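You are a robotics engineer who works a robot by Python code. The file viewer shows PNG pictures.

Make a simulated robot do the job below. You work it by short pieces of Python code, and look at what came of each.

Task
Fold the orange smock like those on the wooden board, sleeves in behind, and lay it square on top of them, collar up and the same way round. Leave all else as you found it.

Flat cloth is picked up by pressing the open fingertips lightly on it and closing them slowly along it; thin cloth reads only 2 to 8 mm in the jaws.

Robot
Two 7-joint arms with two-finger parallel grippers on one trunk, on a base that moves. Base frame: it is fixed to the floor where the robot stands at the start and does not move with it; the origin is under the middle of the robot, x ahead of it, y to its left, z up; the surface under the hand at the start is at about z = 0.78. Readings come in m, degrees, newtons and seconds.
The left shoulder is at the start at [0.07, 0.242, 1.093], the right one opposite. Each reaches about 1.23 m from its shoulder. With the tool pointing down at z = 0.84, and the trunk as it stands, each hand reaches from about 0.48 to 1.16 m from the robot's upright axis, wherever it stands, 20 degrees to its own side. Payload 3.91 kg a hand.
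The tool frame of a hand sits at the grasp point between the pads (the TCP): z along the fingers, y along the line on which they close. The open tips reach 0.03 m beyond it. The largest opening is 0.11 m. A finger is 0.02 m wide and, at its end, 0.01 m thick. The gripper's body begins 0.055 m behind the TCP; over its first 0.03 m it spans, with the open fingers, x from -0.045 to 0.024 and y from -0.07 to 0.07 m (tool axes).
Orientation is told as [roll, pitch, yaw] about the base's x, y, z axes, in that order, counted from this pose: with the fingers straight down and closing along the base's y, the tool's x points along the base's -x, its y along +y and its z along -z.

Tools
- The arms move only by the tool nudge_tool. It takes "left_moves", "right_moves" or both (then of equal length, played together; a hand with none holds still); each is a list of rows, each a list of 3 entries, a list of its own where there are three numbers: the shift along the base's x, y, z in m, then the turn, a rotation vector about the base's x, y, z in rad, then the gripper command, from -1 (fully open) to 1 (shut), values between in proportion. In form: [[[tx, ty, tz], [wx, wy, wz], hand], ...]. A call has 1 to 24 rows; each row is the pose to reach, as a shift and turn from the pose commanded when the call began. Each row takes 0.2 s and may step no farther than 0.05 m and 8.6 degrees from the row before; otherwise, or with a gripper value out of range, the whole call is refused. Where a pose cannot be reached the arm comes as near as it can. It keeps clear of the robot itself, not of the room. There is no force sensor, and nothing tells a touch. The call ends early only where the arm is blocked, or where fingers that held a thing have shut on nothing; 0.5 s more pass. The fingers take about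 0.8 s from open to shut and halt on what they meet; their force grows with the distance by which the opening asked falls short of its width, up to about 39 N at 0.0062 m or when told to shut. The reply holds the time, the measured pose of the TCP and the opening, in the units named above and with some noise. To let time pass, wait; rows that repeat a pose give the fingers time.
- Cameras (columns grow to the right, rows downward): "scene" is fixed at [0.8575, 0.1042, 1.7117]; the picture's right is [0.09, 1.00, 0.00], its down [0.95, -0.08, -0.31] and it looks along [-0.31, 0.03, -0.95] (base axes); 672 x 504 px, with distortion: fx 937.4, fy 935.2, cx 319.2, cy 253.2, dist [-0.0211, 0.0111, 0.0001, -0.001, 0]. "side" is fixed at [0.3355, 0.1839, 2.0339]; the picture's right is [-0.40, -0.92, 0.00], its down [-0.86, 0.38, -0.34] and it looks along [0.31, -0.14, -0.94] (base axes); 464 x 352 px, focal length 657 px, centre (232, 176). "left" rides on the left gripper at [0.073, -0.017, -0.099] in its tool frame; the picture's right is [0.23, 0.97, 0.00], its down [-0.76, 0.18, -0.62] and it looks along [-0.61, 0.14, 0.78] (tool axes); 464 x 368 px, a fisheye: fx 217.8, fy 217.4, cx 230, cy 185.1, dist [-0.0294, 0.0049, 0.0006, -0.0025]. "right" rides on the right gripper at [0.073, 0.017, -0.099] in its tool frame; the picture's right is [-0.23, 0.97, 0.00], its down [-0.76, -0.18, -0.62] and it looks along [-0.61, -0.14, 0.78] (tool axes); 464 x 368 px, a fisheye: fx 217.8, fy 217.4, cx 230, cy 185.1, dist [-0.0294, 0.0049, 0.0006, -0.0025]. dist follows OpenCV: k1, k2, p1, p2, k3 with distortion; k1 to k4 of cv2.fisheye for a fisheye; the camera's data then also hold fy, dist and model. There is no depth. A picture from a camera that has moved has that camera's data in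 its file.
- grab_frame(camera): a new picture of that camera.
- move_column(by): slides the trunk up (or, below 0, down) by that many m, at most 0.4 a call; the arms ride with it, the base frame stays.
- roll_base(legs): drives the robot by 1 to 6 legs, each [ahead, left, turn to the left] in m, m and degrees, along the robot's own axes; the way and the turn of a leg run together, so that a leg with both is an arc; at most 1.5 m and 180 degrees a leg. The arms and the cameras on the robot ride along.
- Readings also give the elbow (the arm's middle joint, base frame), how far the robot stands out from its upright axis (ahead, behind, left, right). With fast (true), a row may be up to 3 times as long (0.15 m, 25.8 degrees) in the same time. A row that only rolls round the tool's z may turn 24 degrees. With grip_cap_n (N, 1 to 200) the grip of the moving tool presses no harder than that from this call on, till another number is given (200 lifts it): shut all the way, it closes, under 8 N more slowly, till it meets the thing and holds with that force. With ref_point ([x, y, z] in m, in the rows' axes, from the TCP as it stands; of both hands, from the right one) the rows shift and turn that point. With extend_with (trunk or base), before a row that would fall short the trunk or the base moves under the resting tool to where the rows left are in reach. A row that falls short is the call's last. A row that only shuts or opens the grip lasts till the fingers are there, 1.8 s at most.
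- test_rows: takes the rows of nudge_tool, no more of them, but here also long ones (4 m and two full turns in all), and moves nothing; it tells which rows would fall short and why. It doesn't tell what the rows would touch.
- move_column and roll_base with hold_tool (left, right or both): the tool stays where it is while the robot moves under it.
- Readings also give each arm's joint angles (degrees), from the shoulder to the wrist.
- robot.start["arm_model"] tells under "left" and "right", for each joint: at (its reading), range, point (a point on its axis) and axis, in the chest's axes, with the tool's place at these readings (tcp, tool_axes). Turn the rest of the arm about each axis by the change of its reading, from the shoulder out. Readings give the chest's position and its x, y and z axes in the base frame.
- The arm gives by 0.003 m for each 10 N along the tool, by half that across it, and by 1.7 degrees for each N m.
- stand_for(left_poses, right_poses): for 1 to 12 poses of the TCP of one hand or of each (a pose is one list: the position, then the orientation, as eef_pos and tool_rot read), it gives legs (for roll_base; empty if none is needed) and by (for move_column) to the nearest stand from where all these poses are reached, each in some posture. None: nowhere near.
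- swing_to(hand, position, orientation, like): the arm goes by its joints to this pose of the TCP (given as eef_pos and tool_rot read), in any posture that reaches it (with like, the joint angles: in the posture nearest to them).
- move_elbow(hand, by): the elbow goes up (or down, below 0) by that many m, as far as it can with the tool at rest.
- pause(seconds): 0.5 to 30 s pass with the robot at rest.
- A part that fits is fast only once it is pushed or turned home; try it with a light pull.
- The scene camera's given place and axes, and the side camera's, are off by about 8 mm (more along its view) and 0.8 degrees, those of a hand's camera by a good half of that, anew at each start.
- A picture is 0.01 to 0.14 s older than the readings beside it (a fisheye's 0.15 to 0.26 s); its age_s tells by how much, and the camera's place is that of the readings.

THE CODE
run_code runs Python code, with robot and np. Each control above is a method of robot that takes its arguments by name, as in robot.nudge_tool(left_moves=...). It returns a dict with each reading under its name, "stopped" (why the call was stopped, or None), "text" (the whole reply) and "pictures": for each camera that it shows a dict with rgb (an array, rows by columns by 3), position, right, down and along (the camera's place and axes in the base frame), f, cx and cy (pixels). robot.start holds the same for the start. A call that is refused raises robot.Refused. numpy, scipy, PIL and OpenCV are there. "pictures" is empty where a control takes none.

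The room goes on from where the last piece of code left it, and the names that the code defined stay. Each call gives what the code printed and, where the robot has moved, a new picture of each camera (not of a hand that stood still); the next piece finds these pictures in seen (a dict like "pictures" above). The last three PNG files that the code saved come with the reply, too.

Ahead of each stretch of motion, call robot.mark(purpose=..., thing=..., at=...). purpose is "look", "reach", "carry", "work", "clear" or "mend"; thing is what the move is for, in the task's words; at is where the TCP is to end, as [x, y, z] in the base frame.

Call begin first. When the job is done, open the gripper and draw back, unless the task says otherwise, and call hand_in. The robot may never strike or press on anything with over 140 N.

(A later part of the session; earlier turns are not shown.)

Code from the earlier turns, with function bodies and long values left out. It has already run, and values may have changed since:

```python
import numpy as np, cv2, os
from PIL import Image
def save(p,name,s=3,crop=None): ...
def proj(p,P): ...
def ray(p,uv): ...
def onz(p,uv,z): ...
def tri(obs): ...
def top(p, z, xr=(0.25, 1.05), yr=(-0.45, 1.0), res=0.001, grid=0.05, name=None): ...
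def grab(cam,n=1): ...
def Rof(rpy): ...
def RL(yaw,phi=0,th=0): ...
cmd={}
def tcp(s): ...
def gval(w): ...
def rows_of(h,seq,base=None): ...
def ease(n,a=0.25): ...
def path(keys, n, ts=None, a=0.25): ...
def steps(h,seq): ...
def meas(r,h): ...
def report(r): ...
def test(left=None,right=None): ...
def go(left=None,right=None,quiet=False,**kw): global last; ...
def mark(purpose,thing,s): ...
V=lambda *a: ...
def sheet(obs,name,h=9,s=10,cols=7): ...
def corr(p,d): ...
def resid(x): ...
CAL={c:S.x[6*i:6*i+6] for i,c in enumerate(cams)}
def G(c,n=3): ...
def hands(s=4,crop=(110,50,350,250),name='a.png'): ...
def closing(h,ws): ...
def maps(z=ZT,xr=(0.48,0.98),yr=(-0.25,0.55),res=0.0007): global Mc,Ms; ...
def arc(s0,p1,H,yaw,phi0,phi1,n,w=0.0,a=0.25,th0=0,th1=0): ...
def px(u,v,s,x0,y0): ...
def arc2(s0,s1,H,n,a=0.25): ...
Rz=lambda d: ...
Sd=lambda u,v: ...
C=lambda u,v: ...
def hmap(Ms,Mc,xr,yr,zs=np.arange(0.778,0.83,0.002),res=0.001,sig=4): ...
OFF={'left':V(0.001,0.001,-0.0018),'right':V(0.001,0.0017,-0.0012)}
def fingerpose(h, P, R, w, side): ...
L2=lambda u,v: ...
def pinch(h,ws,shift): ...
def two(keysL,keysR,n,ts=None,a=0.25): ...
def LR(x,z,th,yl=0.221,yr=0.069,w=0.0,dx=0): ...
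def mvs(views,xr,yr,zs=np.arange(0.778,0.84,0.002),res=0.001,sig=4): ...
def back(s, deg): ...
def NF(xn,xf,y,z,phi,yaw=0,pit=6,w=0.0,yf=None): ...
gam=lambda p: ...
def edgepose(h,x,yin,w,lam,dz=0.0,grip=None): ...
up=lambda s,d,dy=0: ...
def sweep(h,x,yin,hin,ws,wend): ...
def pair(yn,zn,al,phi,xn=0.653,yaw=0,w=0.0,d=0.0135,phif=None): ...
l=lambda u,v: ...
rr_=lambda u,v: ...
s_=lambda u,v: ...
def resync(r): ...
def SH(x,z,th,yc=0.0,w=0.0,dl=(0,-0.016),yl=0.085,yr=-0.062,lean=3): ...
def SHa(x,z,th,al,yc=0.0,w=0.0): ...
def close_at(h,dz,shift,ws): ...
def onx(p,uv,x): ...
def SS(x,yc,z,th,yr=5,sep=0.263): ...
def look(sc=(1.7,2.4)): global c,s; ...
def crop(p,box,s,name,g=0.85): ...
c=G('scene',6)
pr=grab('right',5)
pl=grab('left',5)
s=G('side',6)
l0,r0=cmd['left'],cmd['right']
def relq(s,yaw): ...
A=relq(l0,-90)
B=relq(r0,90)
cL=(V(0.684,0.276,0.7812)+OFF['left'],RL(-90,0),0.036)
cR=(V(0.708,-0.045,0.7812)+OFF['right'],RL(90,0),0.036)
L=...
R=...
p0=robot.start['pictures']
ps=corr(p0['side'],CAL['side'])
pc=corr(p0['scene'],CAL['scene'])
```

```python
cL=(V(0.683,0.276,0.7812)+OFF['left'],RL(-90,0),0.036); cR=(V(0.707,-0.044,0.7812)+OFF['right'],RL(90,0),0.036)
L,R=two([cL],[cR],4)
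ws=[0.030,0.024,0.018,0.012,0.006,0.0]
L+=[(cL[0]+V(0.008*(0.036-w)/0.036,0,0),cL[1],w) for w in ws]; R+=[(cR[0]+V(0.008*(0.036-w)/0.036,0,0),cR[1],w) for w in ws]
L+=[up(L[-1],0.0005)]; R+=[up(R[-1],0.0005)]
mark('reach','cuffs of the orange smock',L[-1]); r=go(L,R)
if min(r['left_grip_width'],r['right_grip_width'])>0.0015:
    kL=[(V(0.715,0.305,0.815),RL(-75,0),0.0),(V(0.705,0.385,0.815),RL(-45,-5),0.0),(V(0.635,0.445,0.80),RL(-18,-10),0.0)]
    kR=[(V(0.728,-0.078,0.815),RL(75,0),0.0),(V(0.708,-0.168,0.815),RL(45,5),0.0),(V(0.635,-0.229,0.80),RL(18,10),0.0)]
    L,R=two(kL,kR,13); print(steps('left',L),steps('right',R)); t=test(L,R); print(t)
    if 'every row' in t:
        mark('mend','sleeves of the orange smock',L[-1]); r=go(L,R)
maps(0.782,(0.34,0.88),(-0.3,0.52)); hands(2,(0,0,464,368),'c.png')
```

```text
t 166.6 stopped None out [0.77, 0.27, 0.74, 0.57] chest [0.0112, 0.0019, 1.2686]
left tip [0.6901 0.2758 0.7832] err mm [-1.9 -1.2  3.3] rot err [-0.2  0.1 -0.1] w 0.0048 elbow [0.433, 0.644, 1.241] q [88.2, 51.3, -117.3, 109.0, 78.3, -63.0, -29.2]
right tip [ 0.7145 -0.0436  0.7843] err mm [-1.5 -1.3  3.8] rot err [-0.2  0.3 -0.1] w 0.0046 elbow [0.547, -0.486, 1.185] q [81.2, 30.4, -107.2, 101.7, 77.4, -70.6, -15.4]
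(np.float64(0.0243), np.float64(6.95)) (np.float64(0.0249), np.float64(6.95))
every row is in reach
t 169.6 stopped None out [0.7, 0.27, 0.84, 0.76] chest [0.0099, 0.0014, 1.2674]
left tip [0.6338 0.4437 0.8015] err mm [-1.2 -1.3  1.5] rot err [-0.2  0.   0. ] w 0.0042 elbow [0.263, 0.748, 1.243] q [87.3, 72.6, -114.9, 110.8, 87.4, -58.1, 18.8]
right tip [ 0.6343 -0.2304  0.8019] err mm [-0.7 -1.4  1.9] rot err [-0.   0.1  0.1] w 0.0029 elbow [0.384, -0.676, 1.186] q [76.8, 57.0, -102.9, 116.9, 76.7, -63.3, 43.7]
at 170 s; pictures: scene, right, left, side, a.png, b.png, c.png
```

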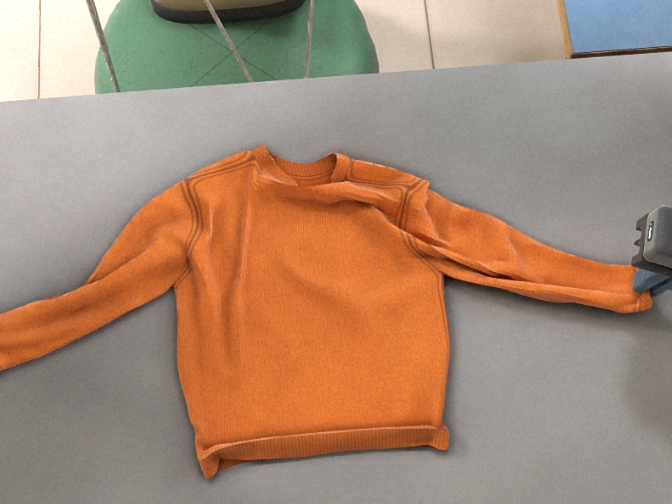

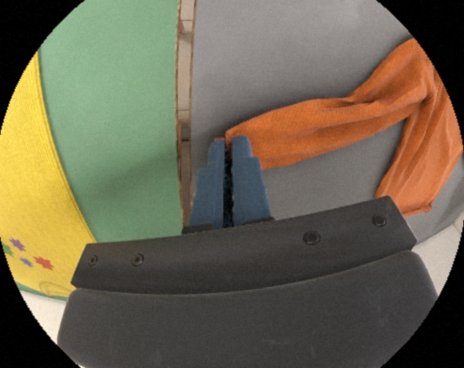

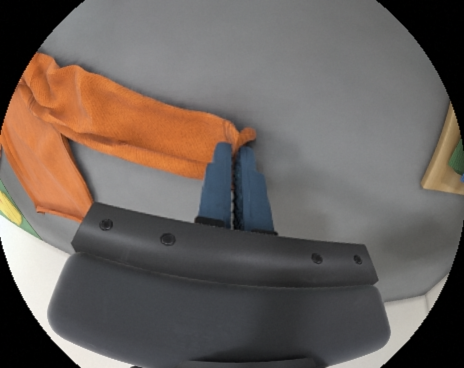

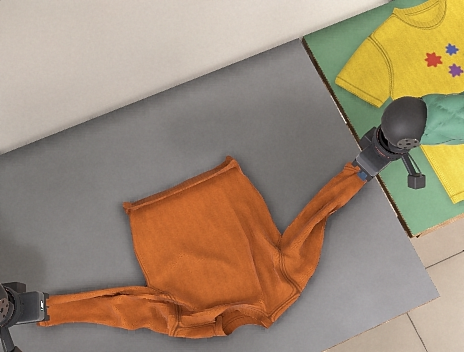

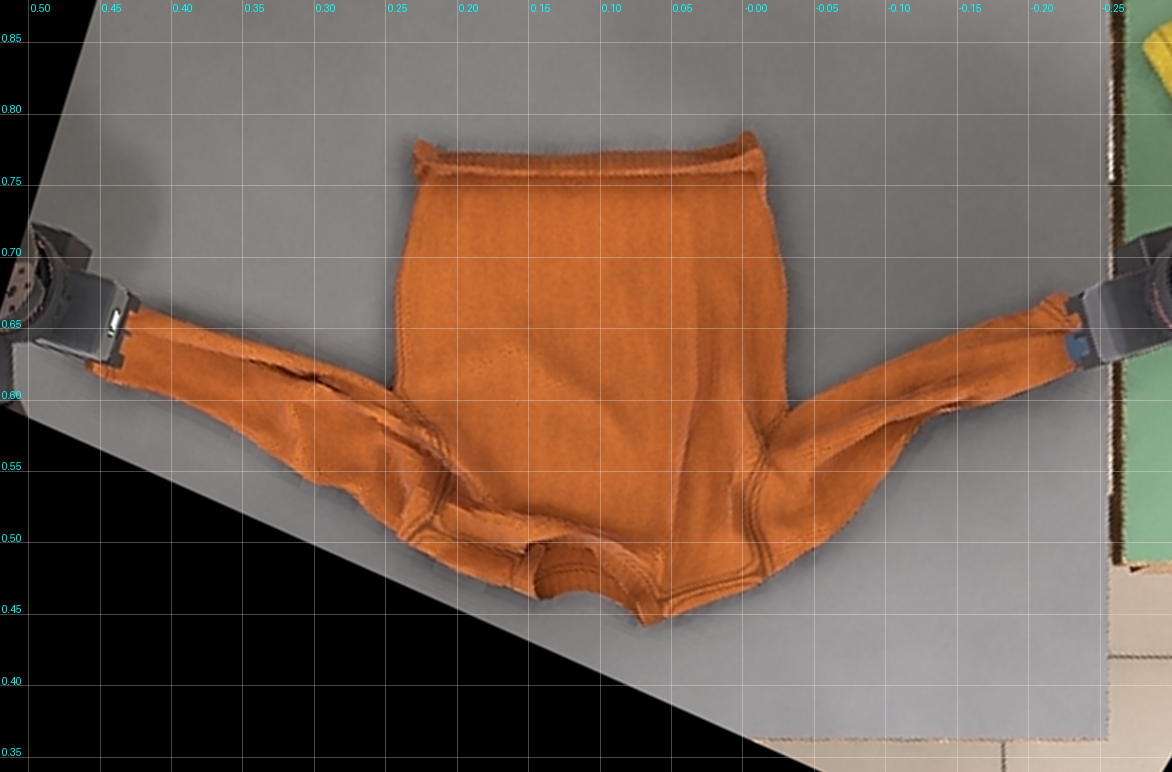

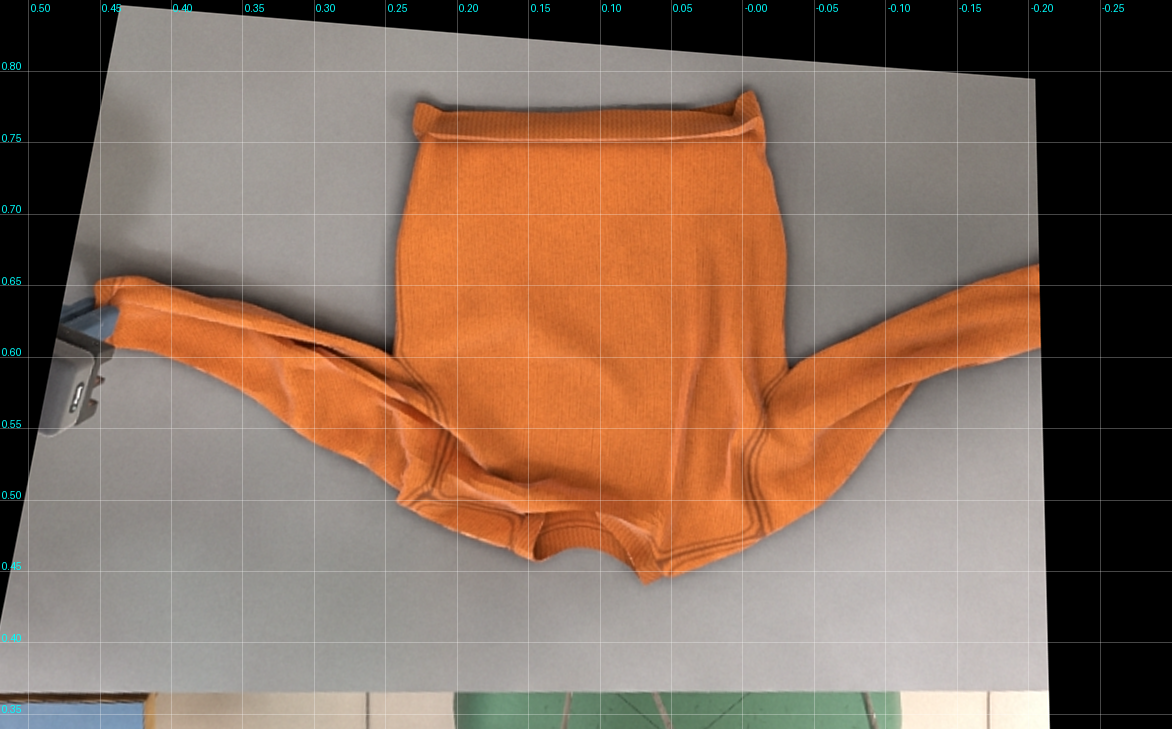

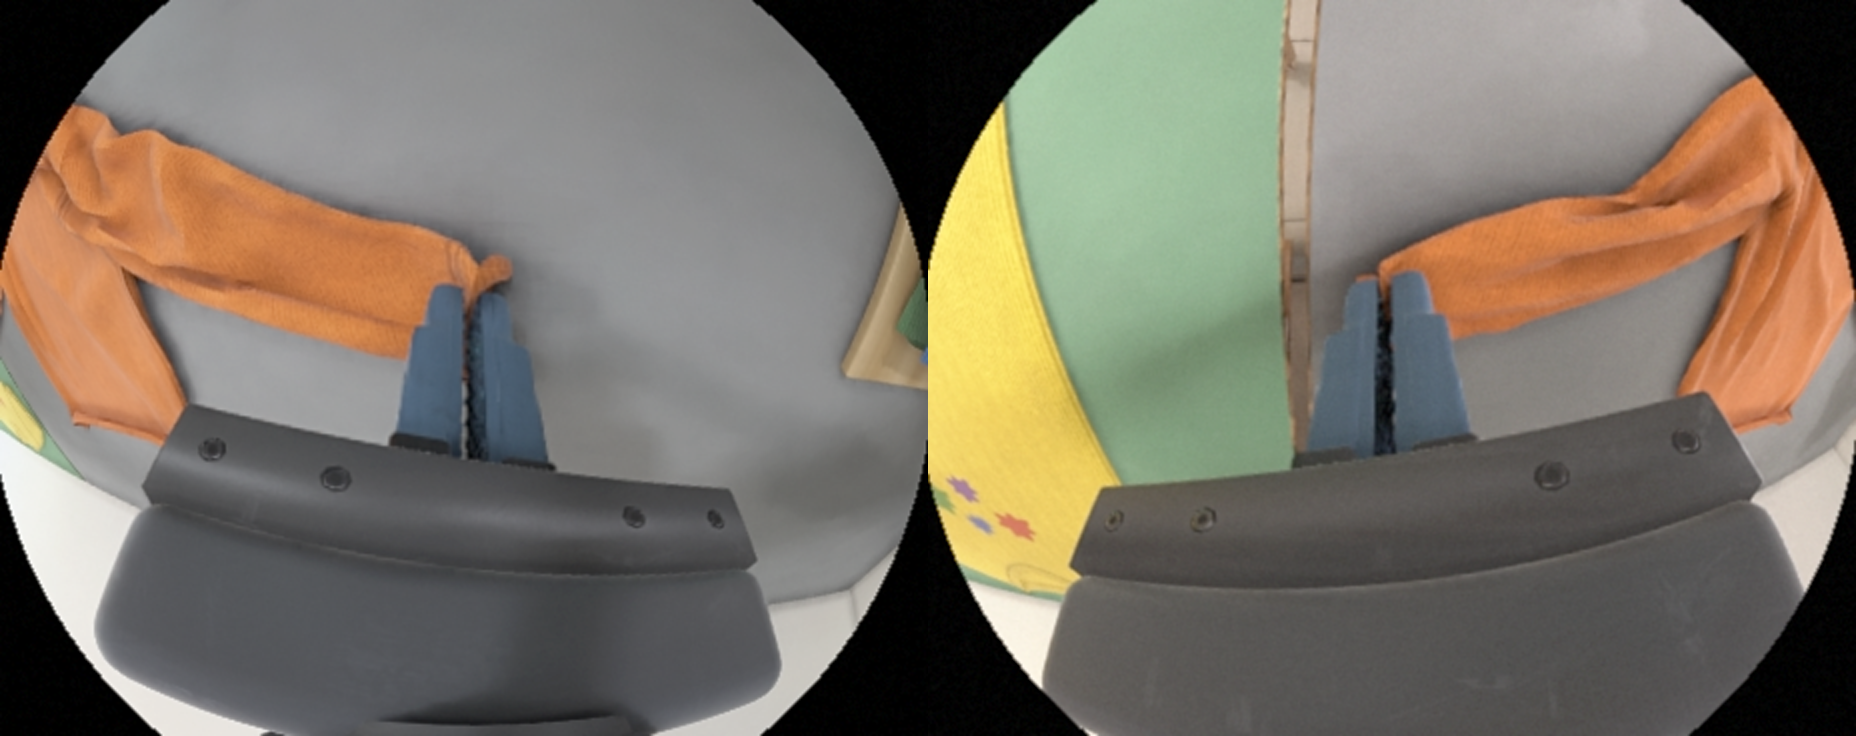

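```python
kL=[(V(0.592,0.464,0.797),RL(-3,0),0.0)]; kR=[(V(0.585,-0.254,0.800),RL(3,16),0.0)]
L,R=two(kL,kR,6); t=test(L,R); print(t)
if 'every row' in t:
    mark('work','sleeves of the orange smock',L[-1]); r=go(L,R)
maps(0.782,(0.34,0.88),(-0.3,0.52)); hands(2,(0,0,464,368),'c.png')
```

```text
every row is in reach
t 171.4 stopped None out [0.66, 0.27, 0.85, 0.8] chest [0.009, 0.0009, 1.2685]
left tip [0.5913 0.4633 0.799 ] err mm [-0.7 -0.7  2. ] rot err [ 0.   0.1 -0. ] w 0.0042 elbow [0.244, 0.755, 1.245] q [87.2, 74.7, -116.1, 116.6, 75.3, -64.7, 42.3]
right tip [ 0.5844 -0.2555  0.8016] err mm [-0.6 -1.5  1.6] rot err [-0.1  0.1  0.2] w 0.0029 elbow [0.325, -0.714, 1.188] q [73.9, 64.2, -102.1, 121.9, 77.7, -57.7, 54.8]
at 171 s; pictures: scene, right, left, side, a.png, b.png, c.png
```

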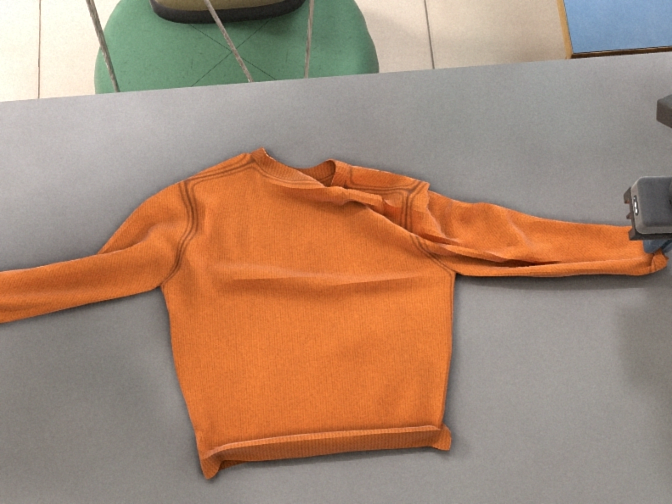

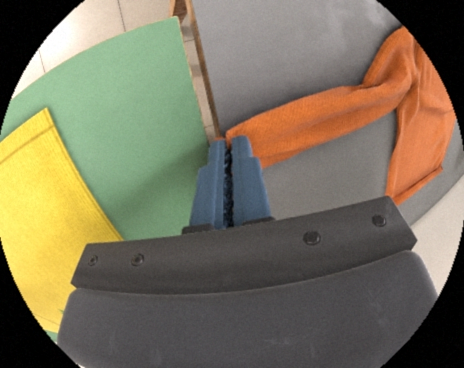

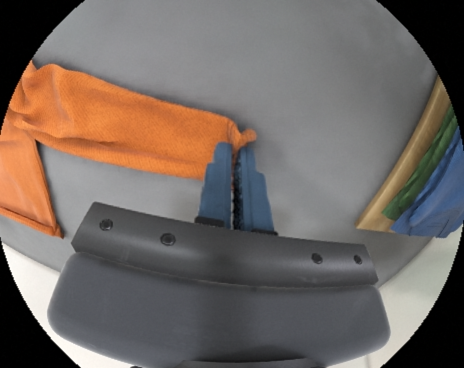

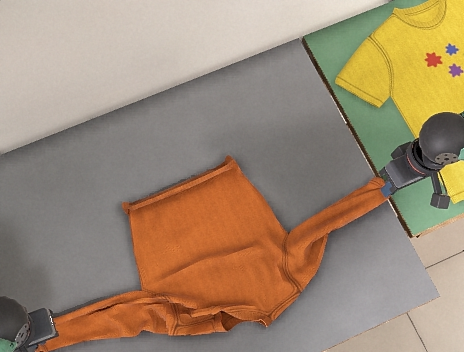

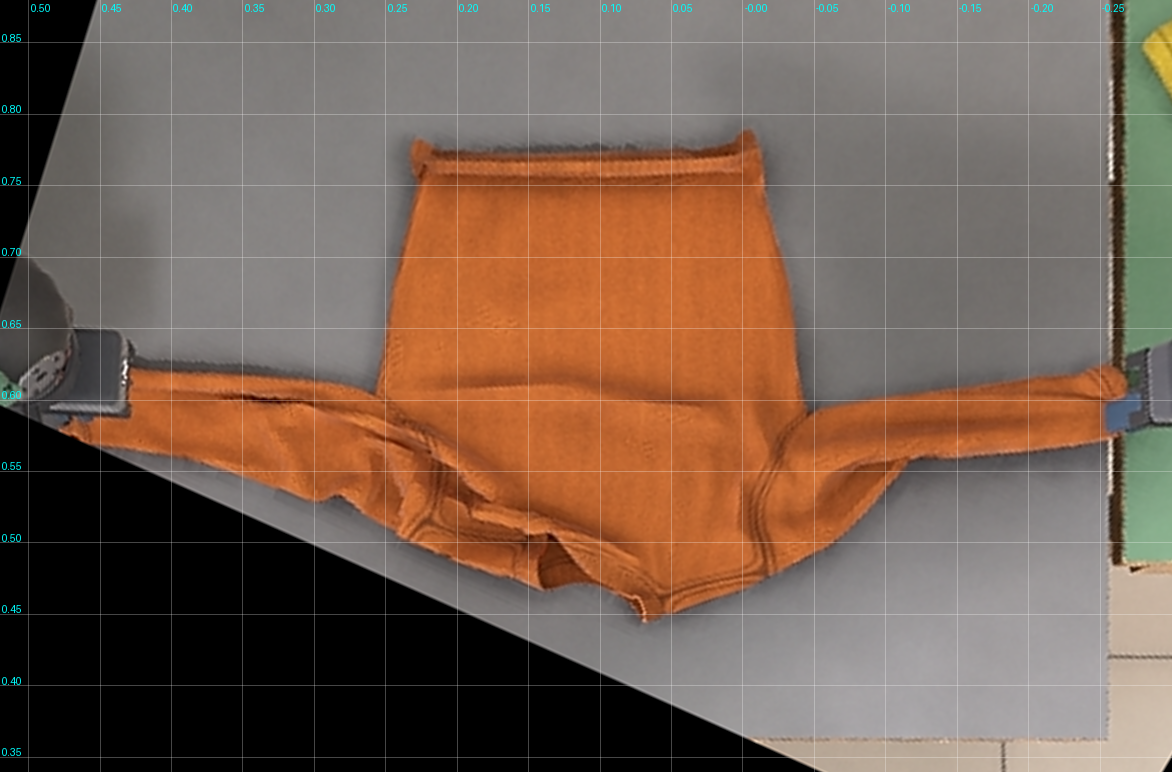

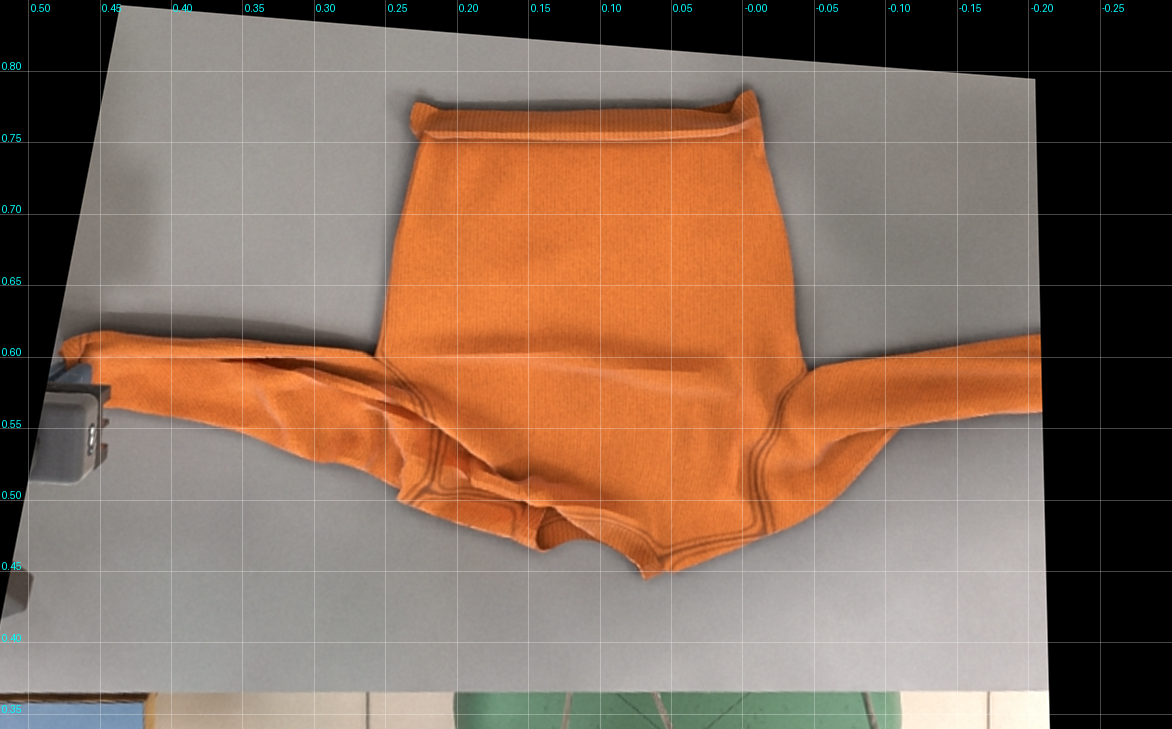

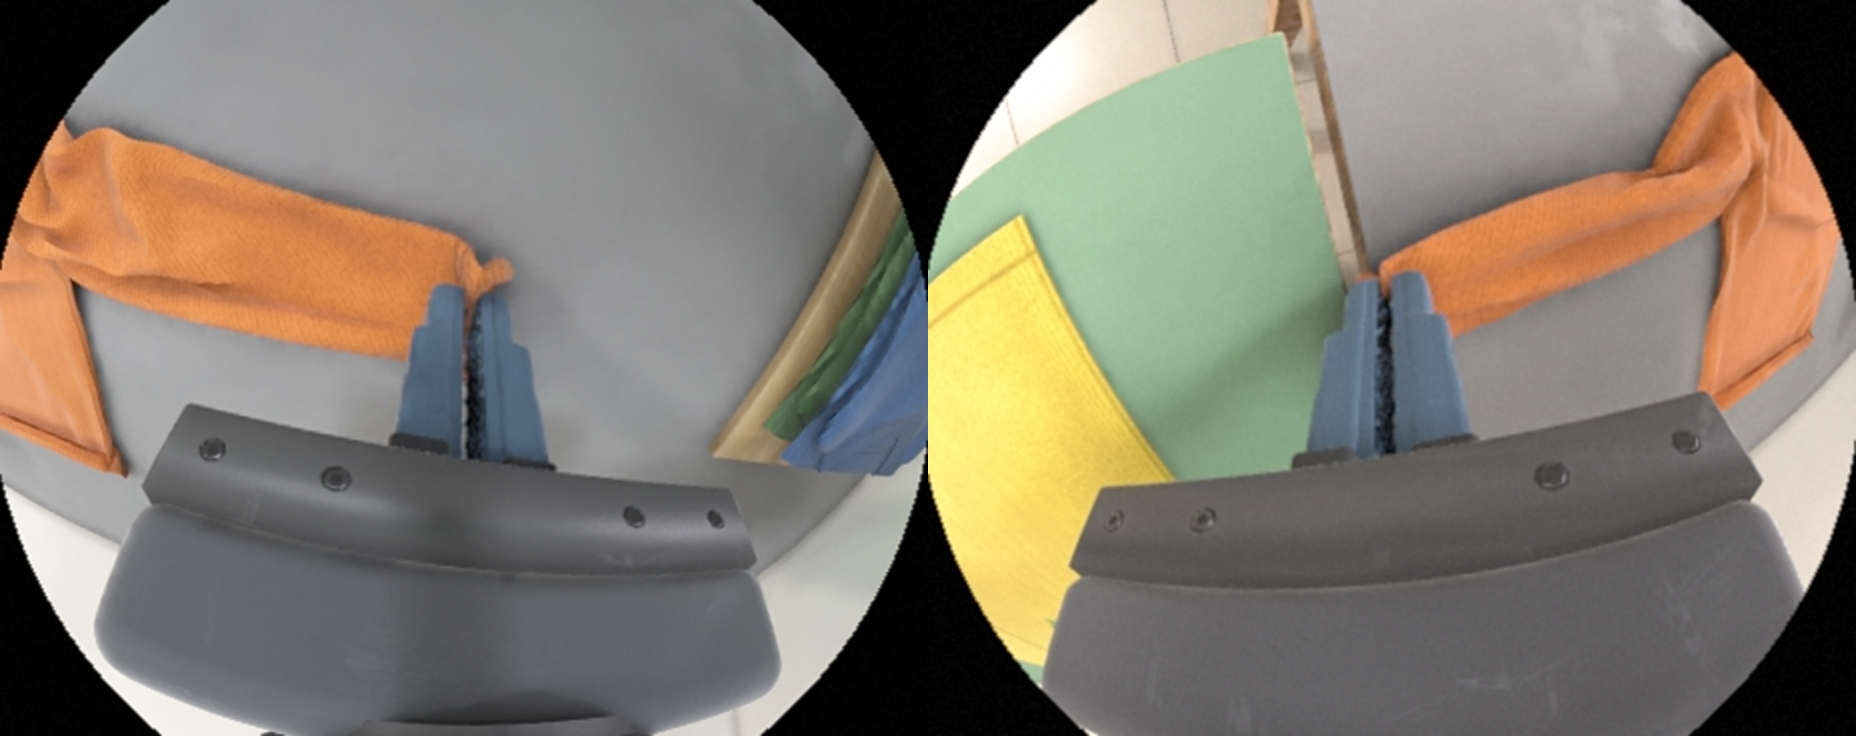

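```python
yf=0.021
keys=[]
for a,rr,ph in [(25,0.268,14),(55,0.255,10),(90,0.243,4),(125,0.238,-2),(152,0.236,-6),(169,0.235,-8)]:
    t_=np.radians(a); keys.append((V(0.588,yf-rr*np.cos(t_),0.782+rr*np.sin(t_)),RL(0,ph),0.0))
R=path([cmd['right']]+keys,22,a=0.2)
print(R[-1][0],steps('right',R)); t=test(None,R); print(t)
if 'every row' in t:
    mark('work','right side of the orange smock',R[-1]); r=go(None,R)
maps(0.785,(0.34,0.88),(-0.2,0.52)); hands(2,(0,0,464,368),'c.png')
```

```text
[0.588      0.25168239 0.82684011] (np.float64(0.041), np.float64(1.59))
every row is in reach
t 176.2 stopped None out [0.69, 0.27, 0.85, 0.31] chest [0.0111, 0.0067, 1.2678]
left tip [0.5909 0.4631 0.7989] err mm [-1.1 -0.9  1.9] rot err [-0.1  0.1  0. ] w 0.0041 elbow [0.244, 0.755, 1.245] q [87.6, 74.7, -116.1, 117.2, 75.0, -65.1, 43.0]
right tip [0.5867 0.2509 0.8273] err mm [-1.3 -0.8  0.4] rot err [ 0.4  0.2 -0. ] w 0.0029 elbow [0.605, -0.207, 1.186] q [82.3, 0.0, -105.7, 95.2, 81.3, -82.5, 97.3]
at 176 s; pictures: scene, right, side, a.png, b.png, c.png
```

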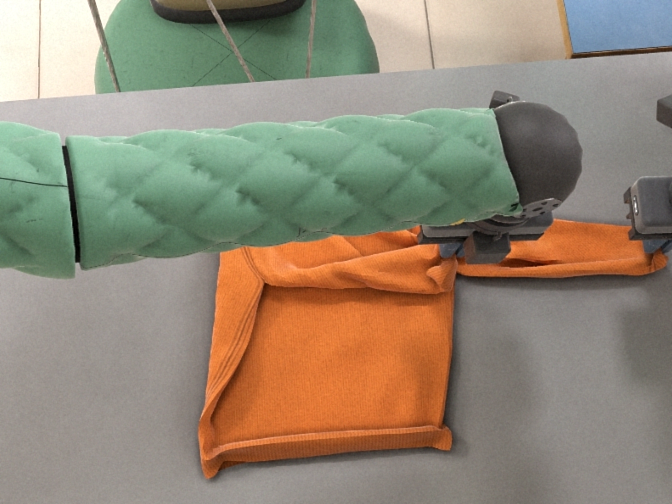

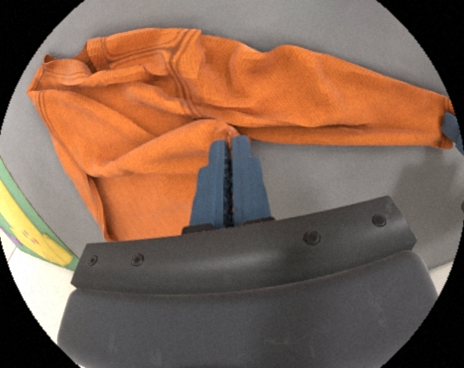

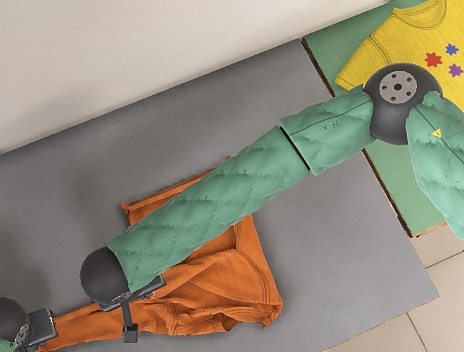

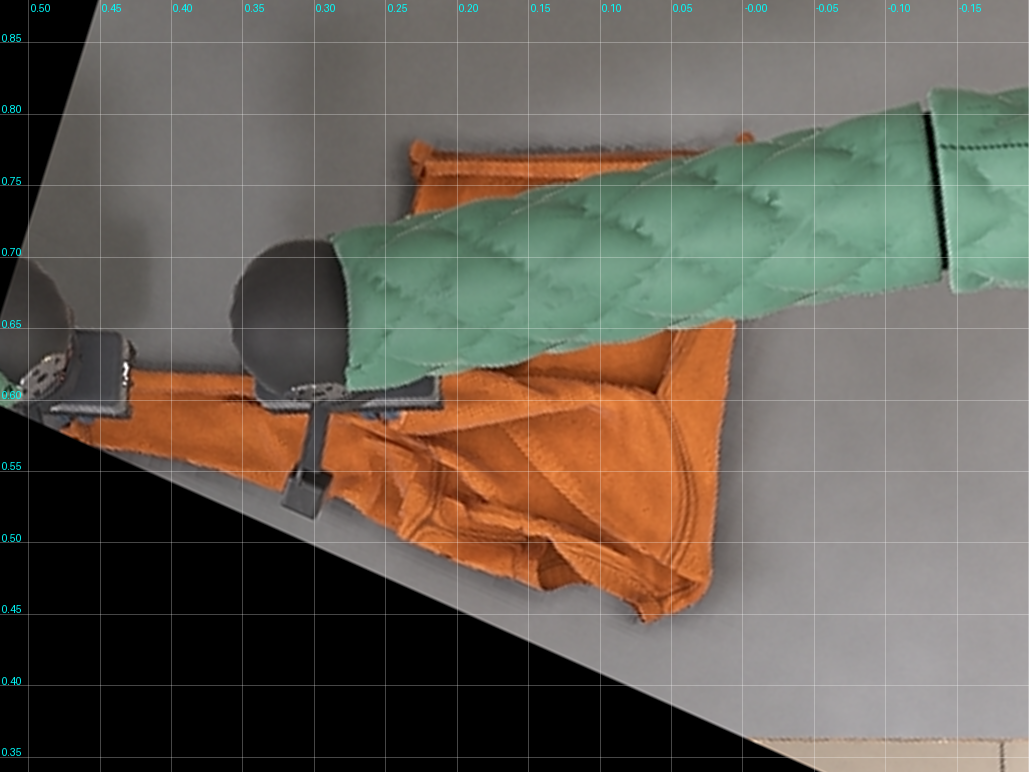

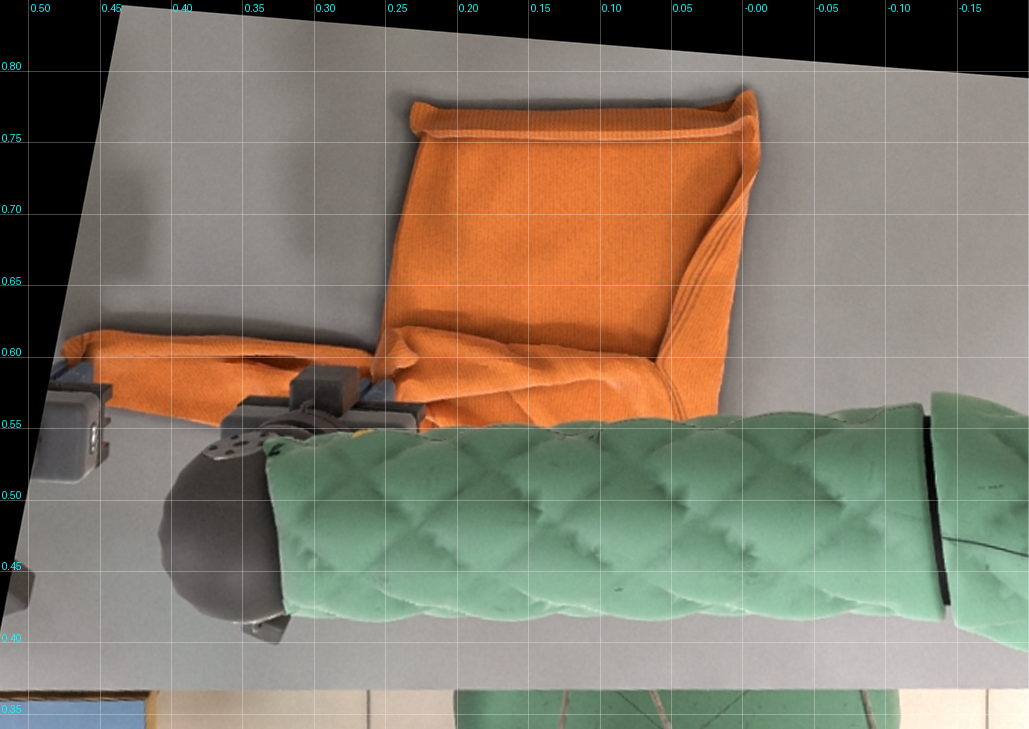

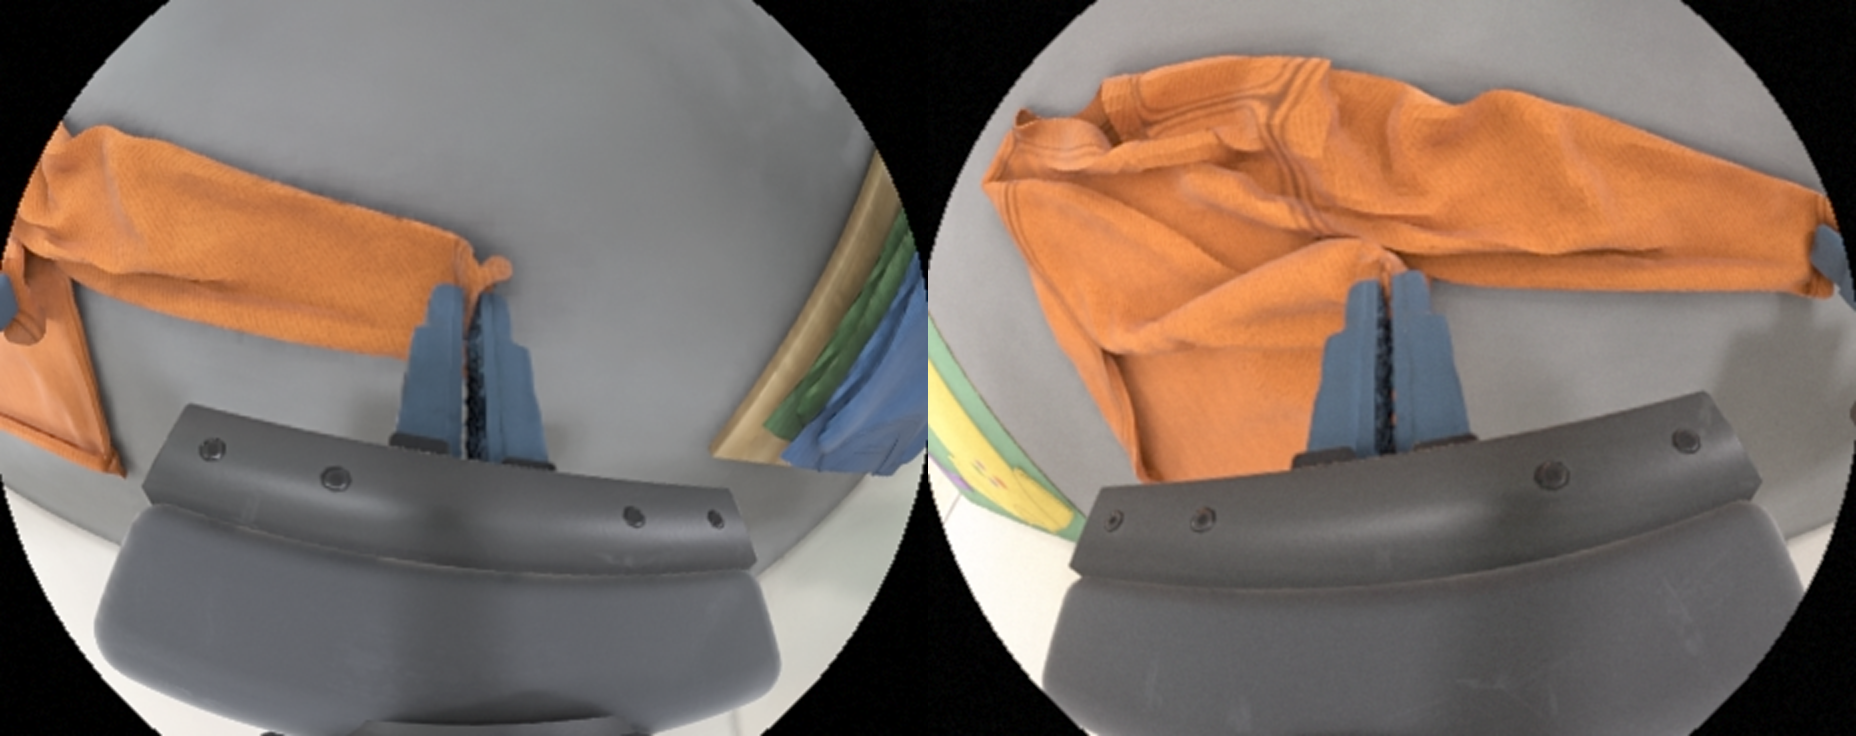

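```python
s1=(V(0.590,0.270,0.815),RL(0,-8),0.0)
R=path([cmd['right'],s1],3,a=0.4)
k=[s1,(V(0.60,0.245,0.862),RL(12,-4),0.0),(V(0.63,0.185,0.878),RL(38,0),0.0),(V(0.675,0.142,0.845),RL(66,0,6),0.0),(V(0.708,0.130,0.797),RL(82,0,14),0.0)]
R+=path(k,14,ts=[0,1,2,3,4],a=0.2)
print(steps('right',R)); t=test(None,R); print(t)
if 'every row' in t:
    mark('work','right sleeve of the orange smock',R[-1]); r=go(None,R)
maps(0.785,(0.34,0.88),(-0.2,0.52)); hands(2,(0,0,464,368),'c.png')
```

```text
(np.float64(0.027), np.float64(9.68))
every row is in reach
Traceback (most recent call last):
  File "code81", line 7, in <module>
    mark('work','right sleeve of the orange smock',R[-1]); r=go(None,R)
                                                             ~~^^^^^^^^
  File "code4", line 52, in go
    r=robot.nudge_tool(**kw); last=r
Refused: row 8 steps farther than a row can; nothing moved
at 176 s; pictures: scene, side
```

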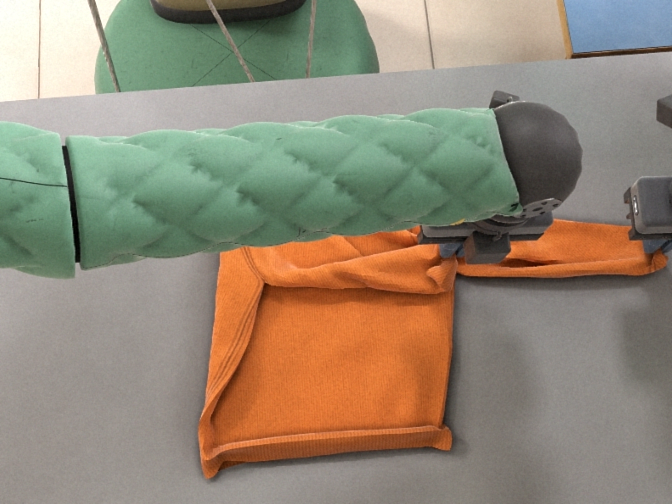

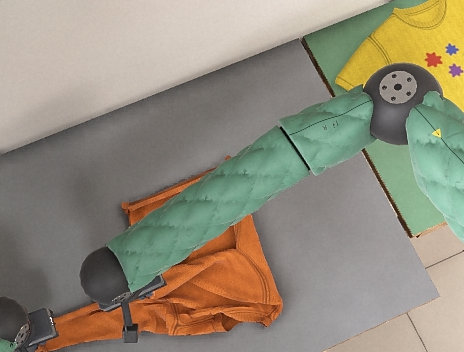

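```python
R=path([cmd['right'],s1],3,a=0.4)
k=[s1,(V(0.603,0.245,0.858),RL(20,-4),0.0),(V(0.638,0.19,0.875),RL(41,0),0.0),(V(0.68,0.146,0.845),RL(62,0,6),0.0),(V(0.710,0.130,0.797),RL(82,0,14),0.0)]
R+=path(k,14,ts=[0,1,2,3,4],a=0.2)
print(steps('right',R))
mark('work','right sleeve of the orange smock',R[-1]); r=go(None,R)
maps(0.785,(0.34,0.88),(-0.2,0.52)); hands(2,(0,0,464,368),'c.png')
```

```text
(np.float64(0.0257), np.float64(7.38))
t 180.1 stopped None out [0.82, 0.27, 0.85, 0.41] chest [0.0116, 0.0052, 1.2673]
left tip [0.5908 0.463  0.7991] err mm [-1.2 -1.   2.1] rot err [-0.1  0.1  0. ] w 0.0041 elbow [0.242, 0.756, 1.244] q [87.6, 74.9, -116.1, 117.3, 75.0, -65.1, 42.9]
right tip [0.7092 0.1285 0.7982] err mm [-0.8 -1.5  1.2] rot err [ 0.  -0.1 -0.1] w 0.0028 elbow [0.595, -0.329, 1.163] q [79.6, 13.0, -103.1, 85.6, 94.0, -77.6, -10.1]
at 180 s; pictures: scene, right, side, a.png, b.png, c.png
```

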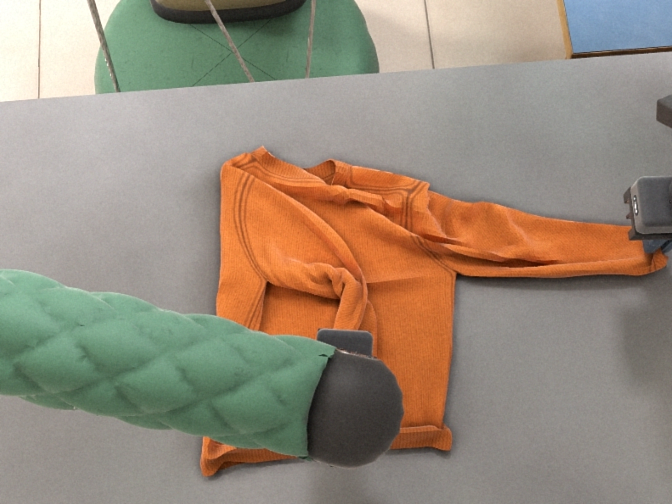

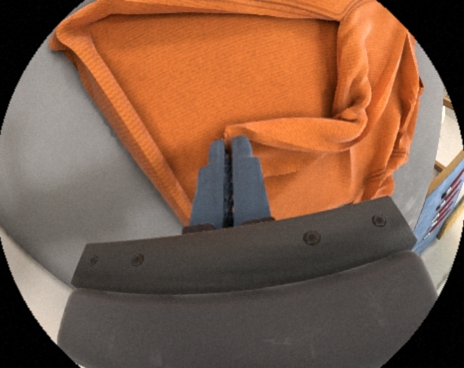

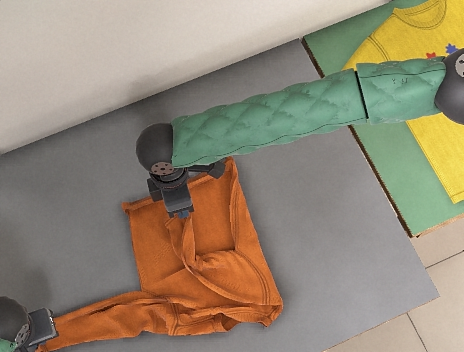

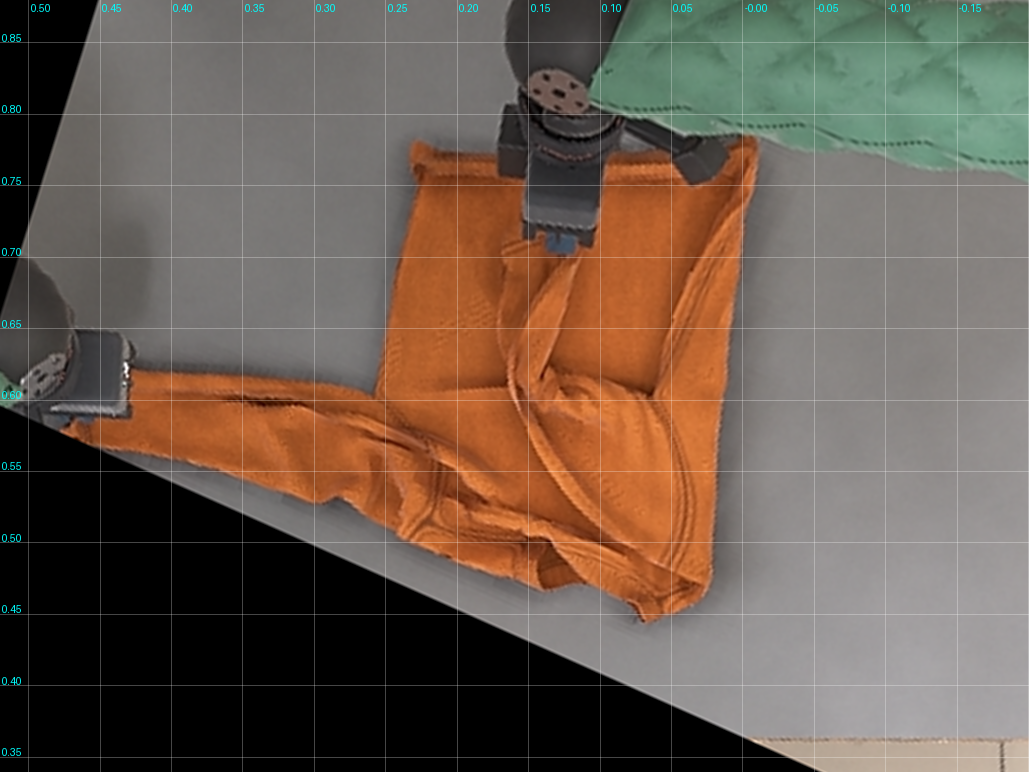

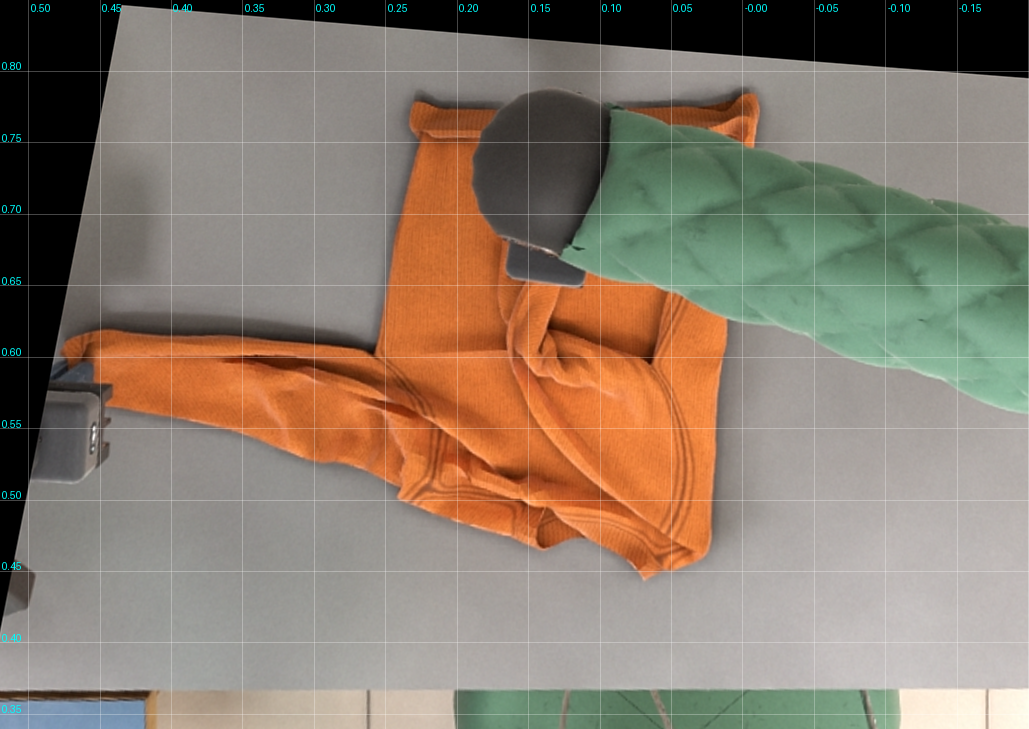

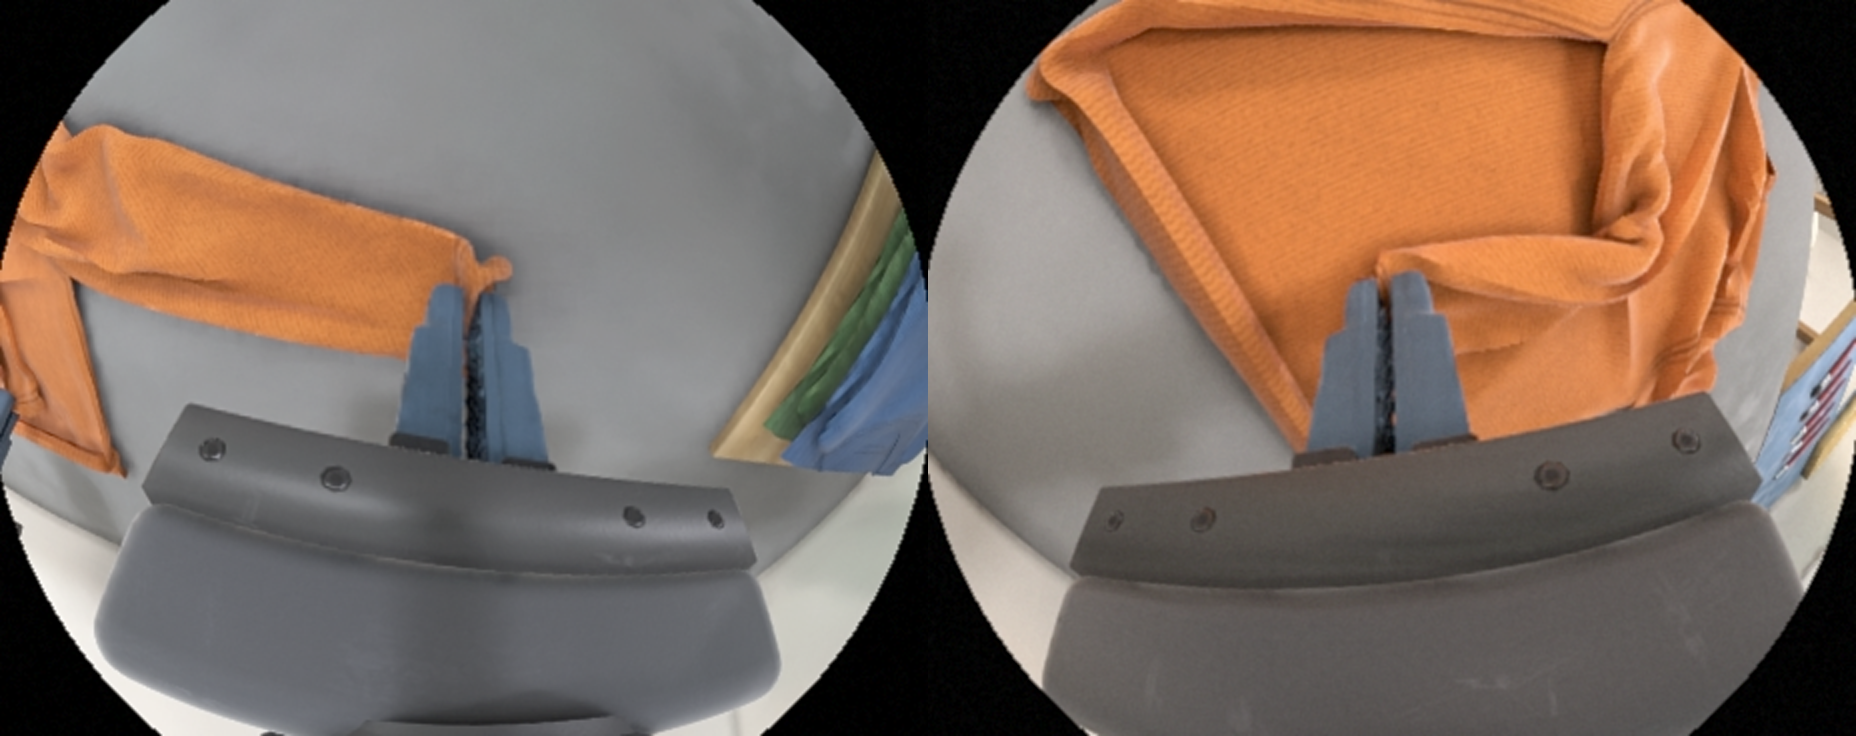

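```python
a1=(V(0.718,0.127,0.792),RL(82,0,14),0.0); a2=(V(0.721,0.126,0.790),RL(82,0,14),0.018); a3=(V(0.728,0.125,0.797),RL(80,0,12),0.022)
hp=(V(0.764,-0.012,0.7822)+OFF['right'],RL(0,0),0.036)
R=[a1,a2,a3]+path([a3,(V(0.738,0.112,0.84),RL(62,0,8),0.03),(V(0.755,0.04,0.855),RL(28,0,3),0.036),up(hp,0.04)],13,ts=[0,3,8,12],a=0.15)
print(steps('right',R)); t=test(None,R); print(t)
mark('reach','right hem corner of the orange smock',R[-1]); r=go(None,R)
maps(0.785,(0.34,0.88),(-0.2,0.52)); pr=grab('right',4); crop(pr,(110,60,400,260),5,'c.png');
```

```text
(np.float64(0.0182), np.float64(7.35))
every row is in reach
t 183.7 stopped None out [0.82, 0.27, 0.85, 0.54] chest [0.0114, 0.0037, 1.2674]
left tip [0.5909 0.4631 0.799 ] err mm [-1.1 -0.9  2. ] rot err [-0.1  0.1  0. ] w 0.0041 elbow [0.242, 0.756, 1.244] q [87.6, 74.9, -116.2, 117.1, 75.1, -65.0, 42.7]
right tip [ 0.764  -0.0114  0.8221] err mm [-1.  -1.1  1.1] rot err [0. 0. 0.] w 0.0358 elbow [0.567, -0.451, 1.207] q [84.1, 26.4, -105.9, 95.7, 82.1, -71.9, 71.3]
at 184 s; pictures: scene, right, side, a.png, b.png, c.png
```

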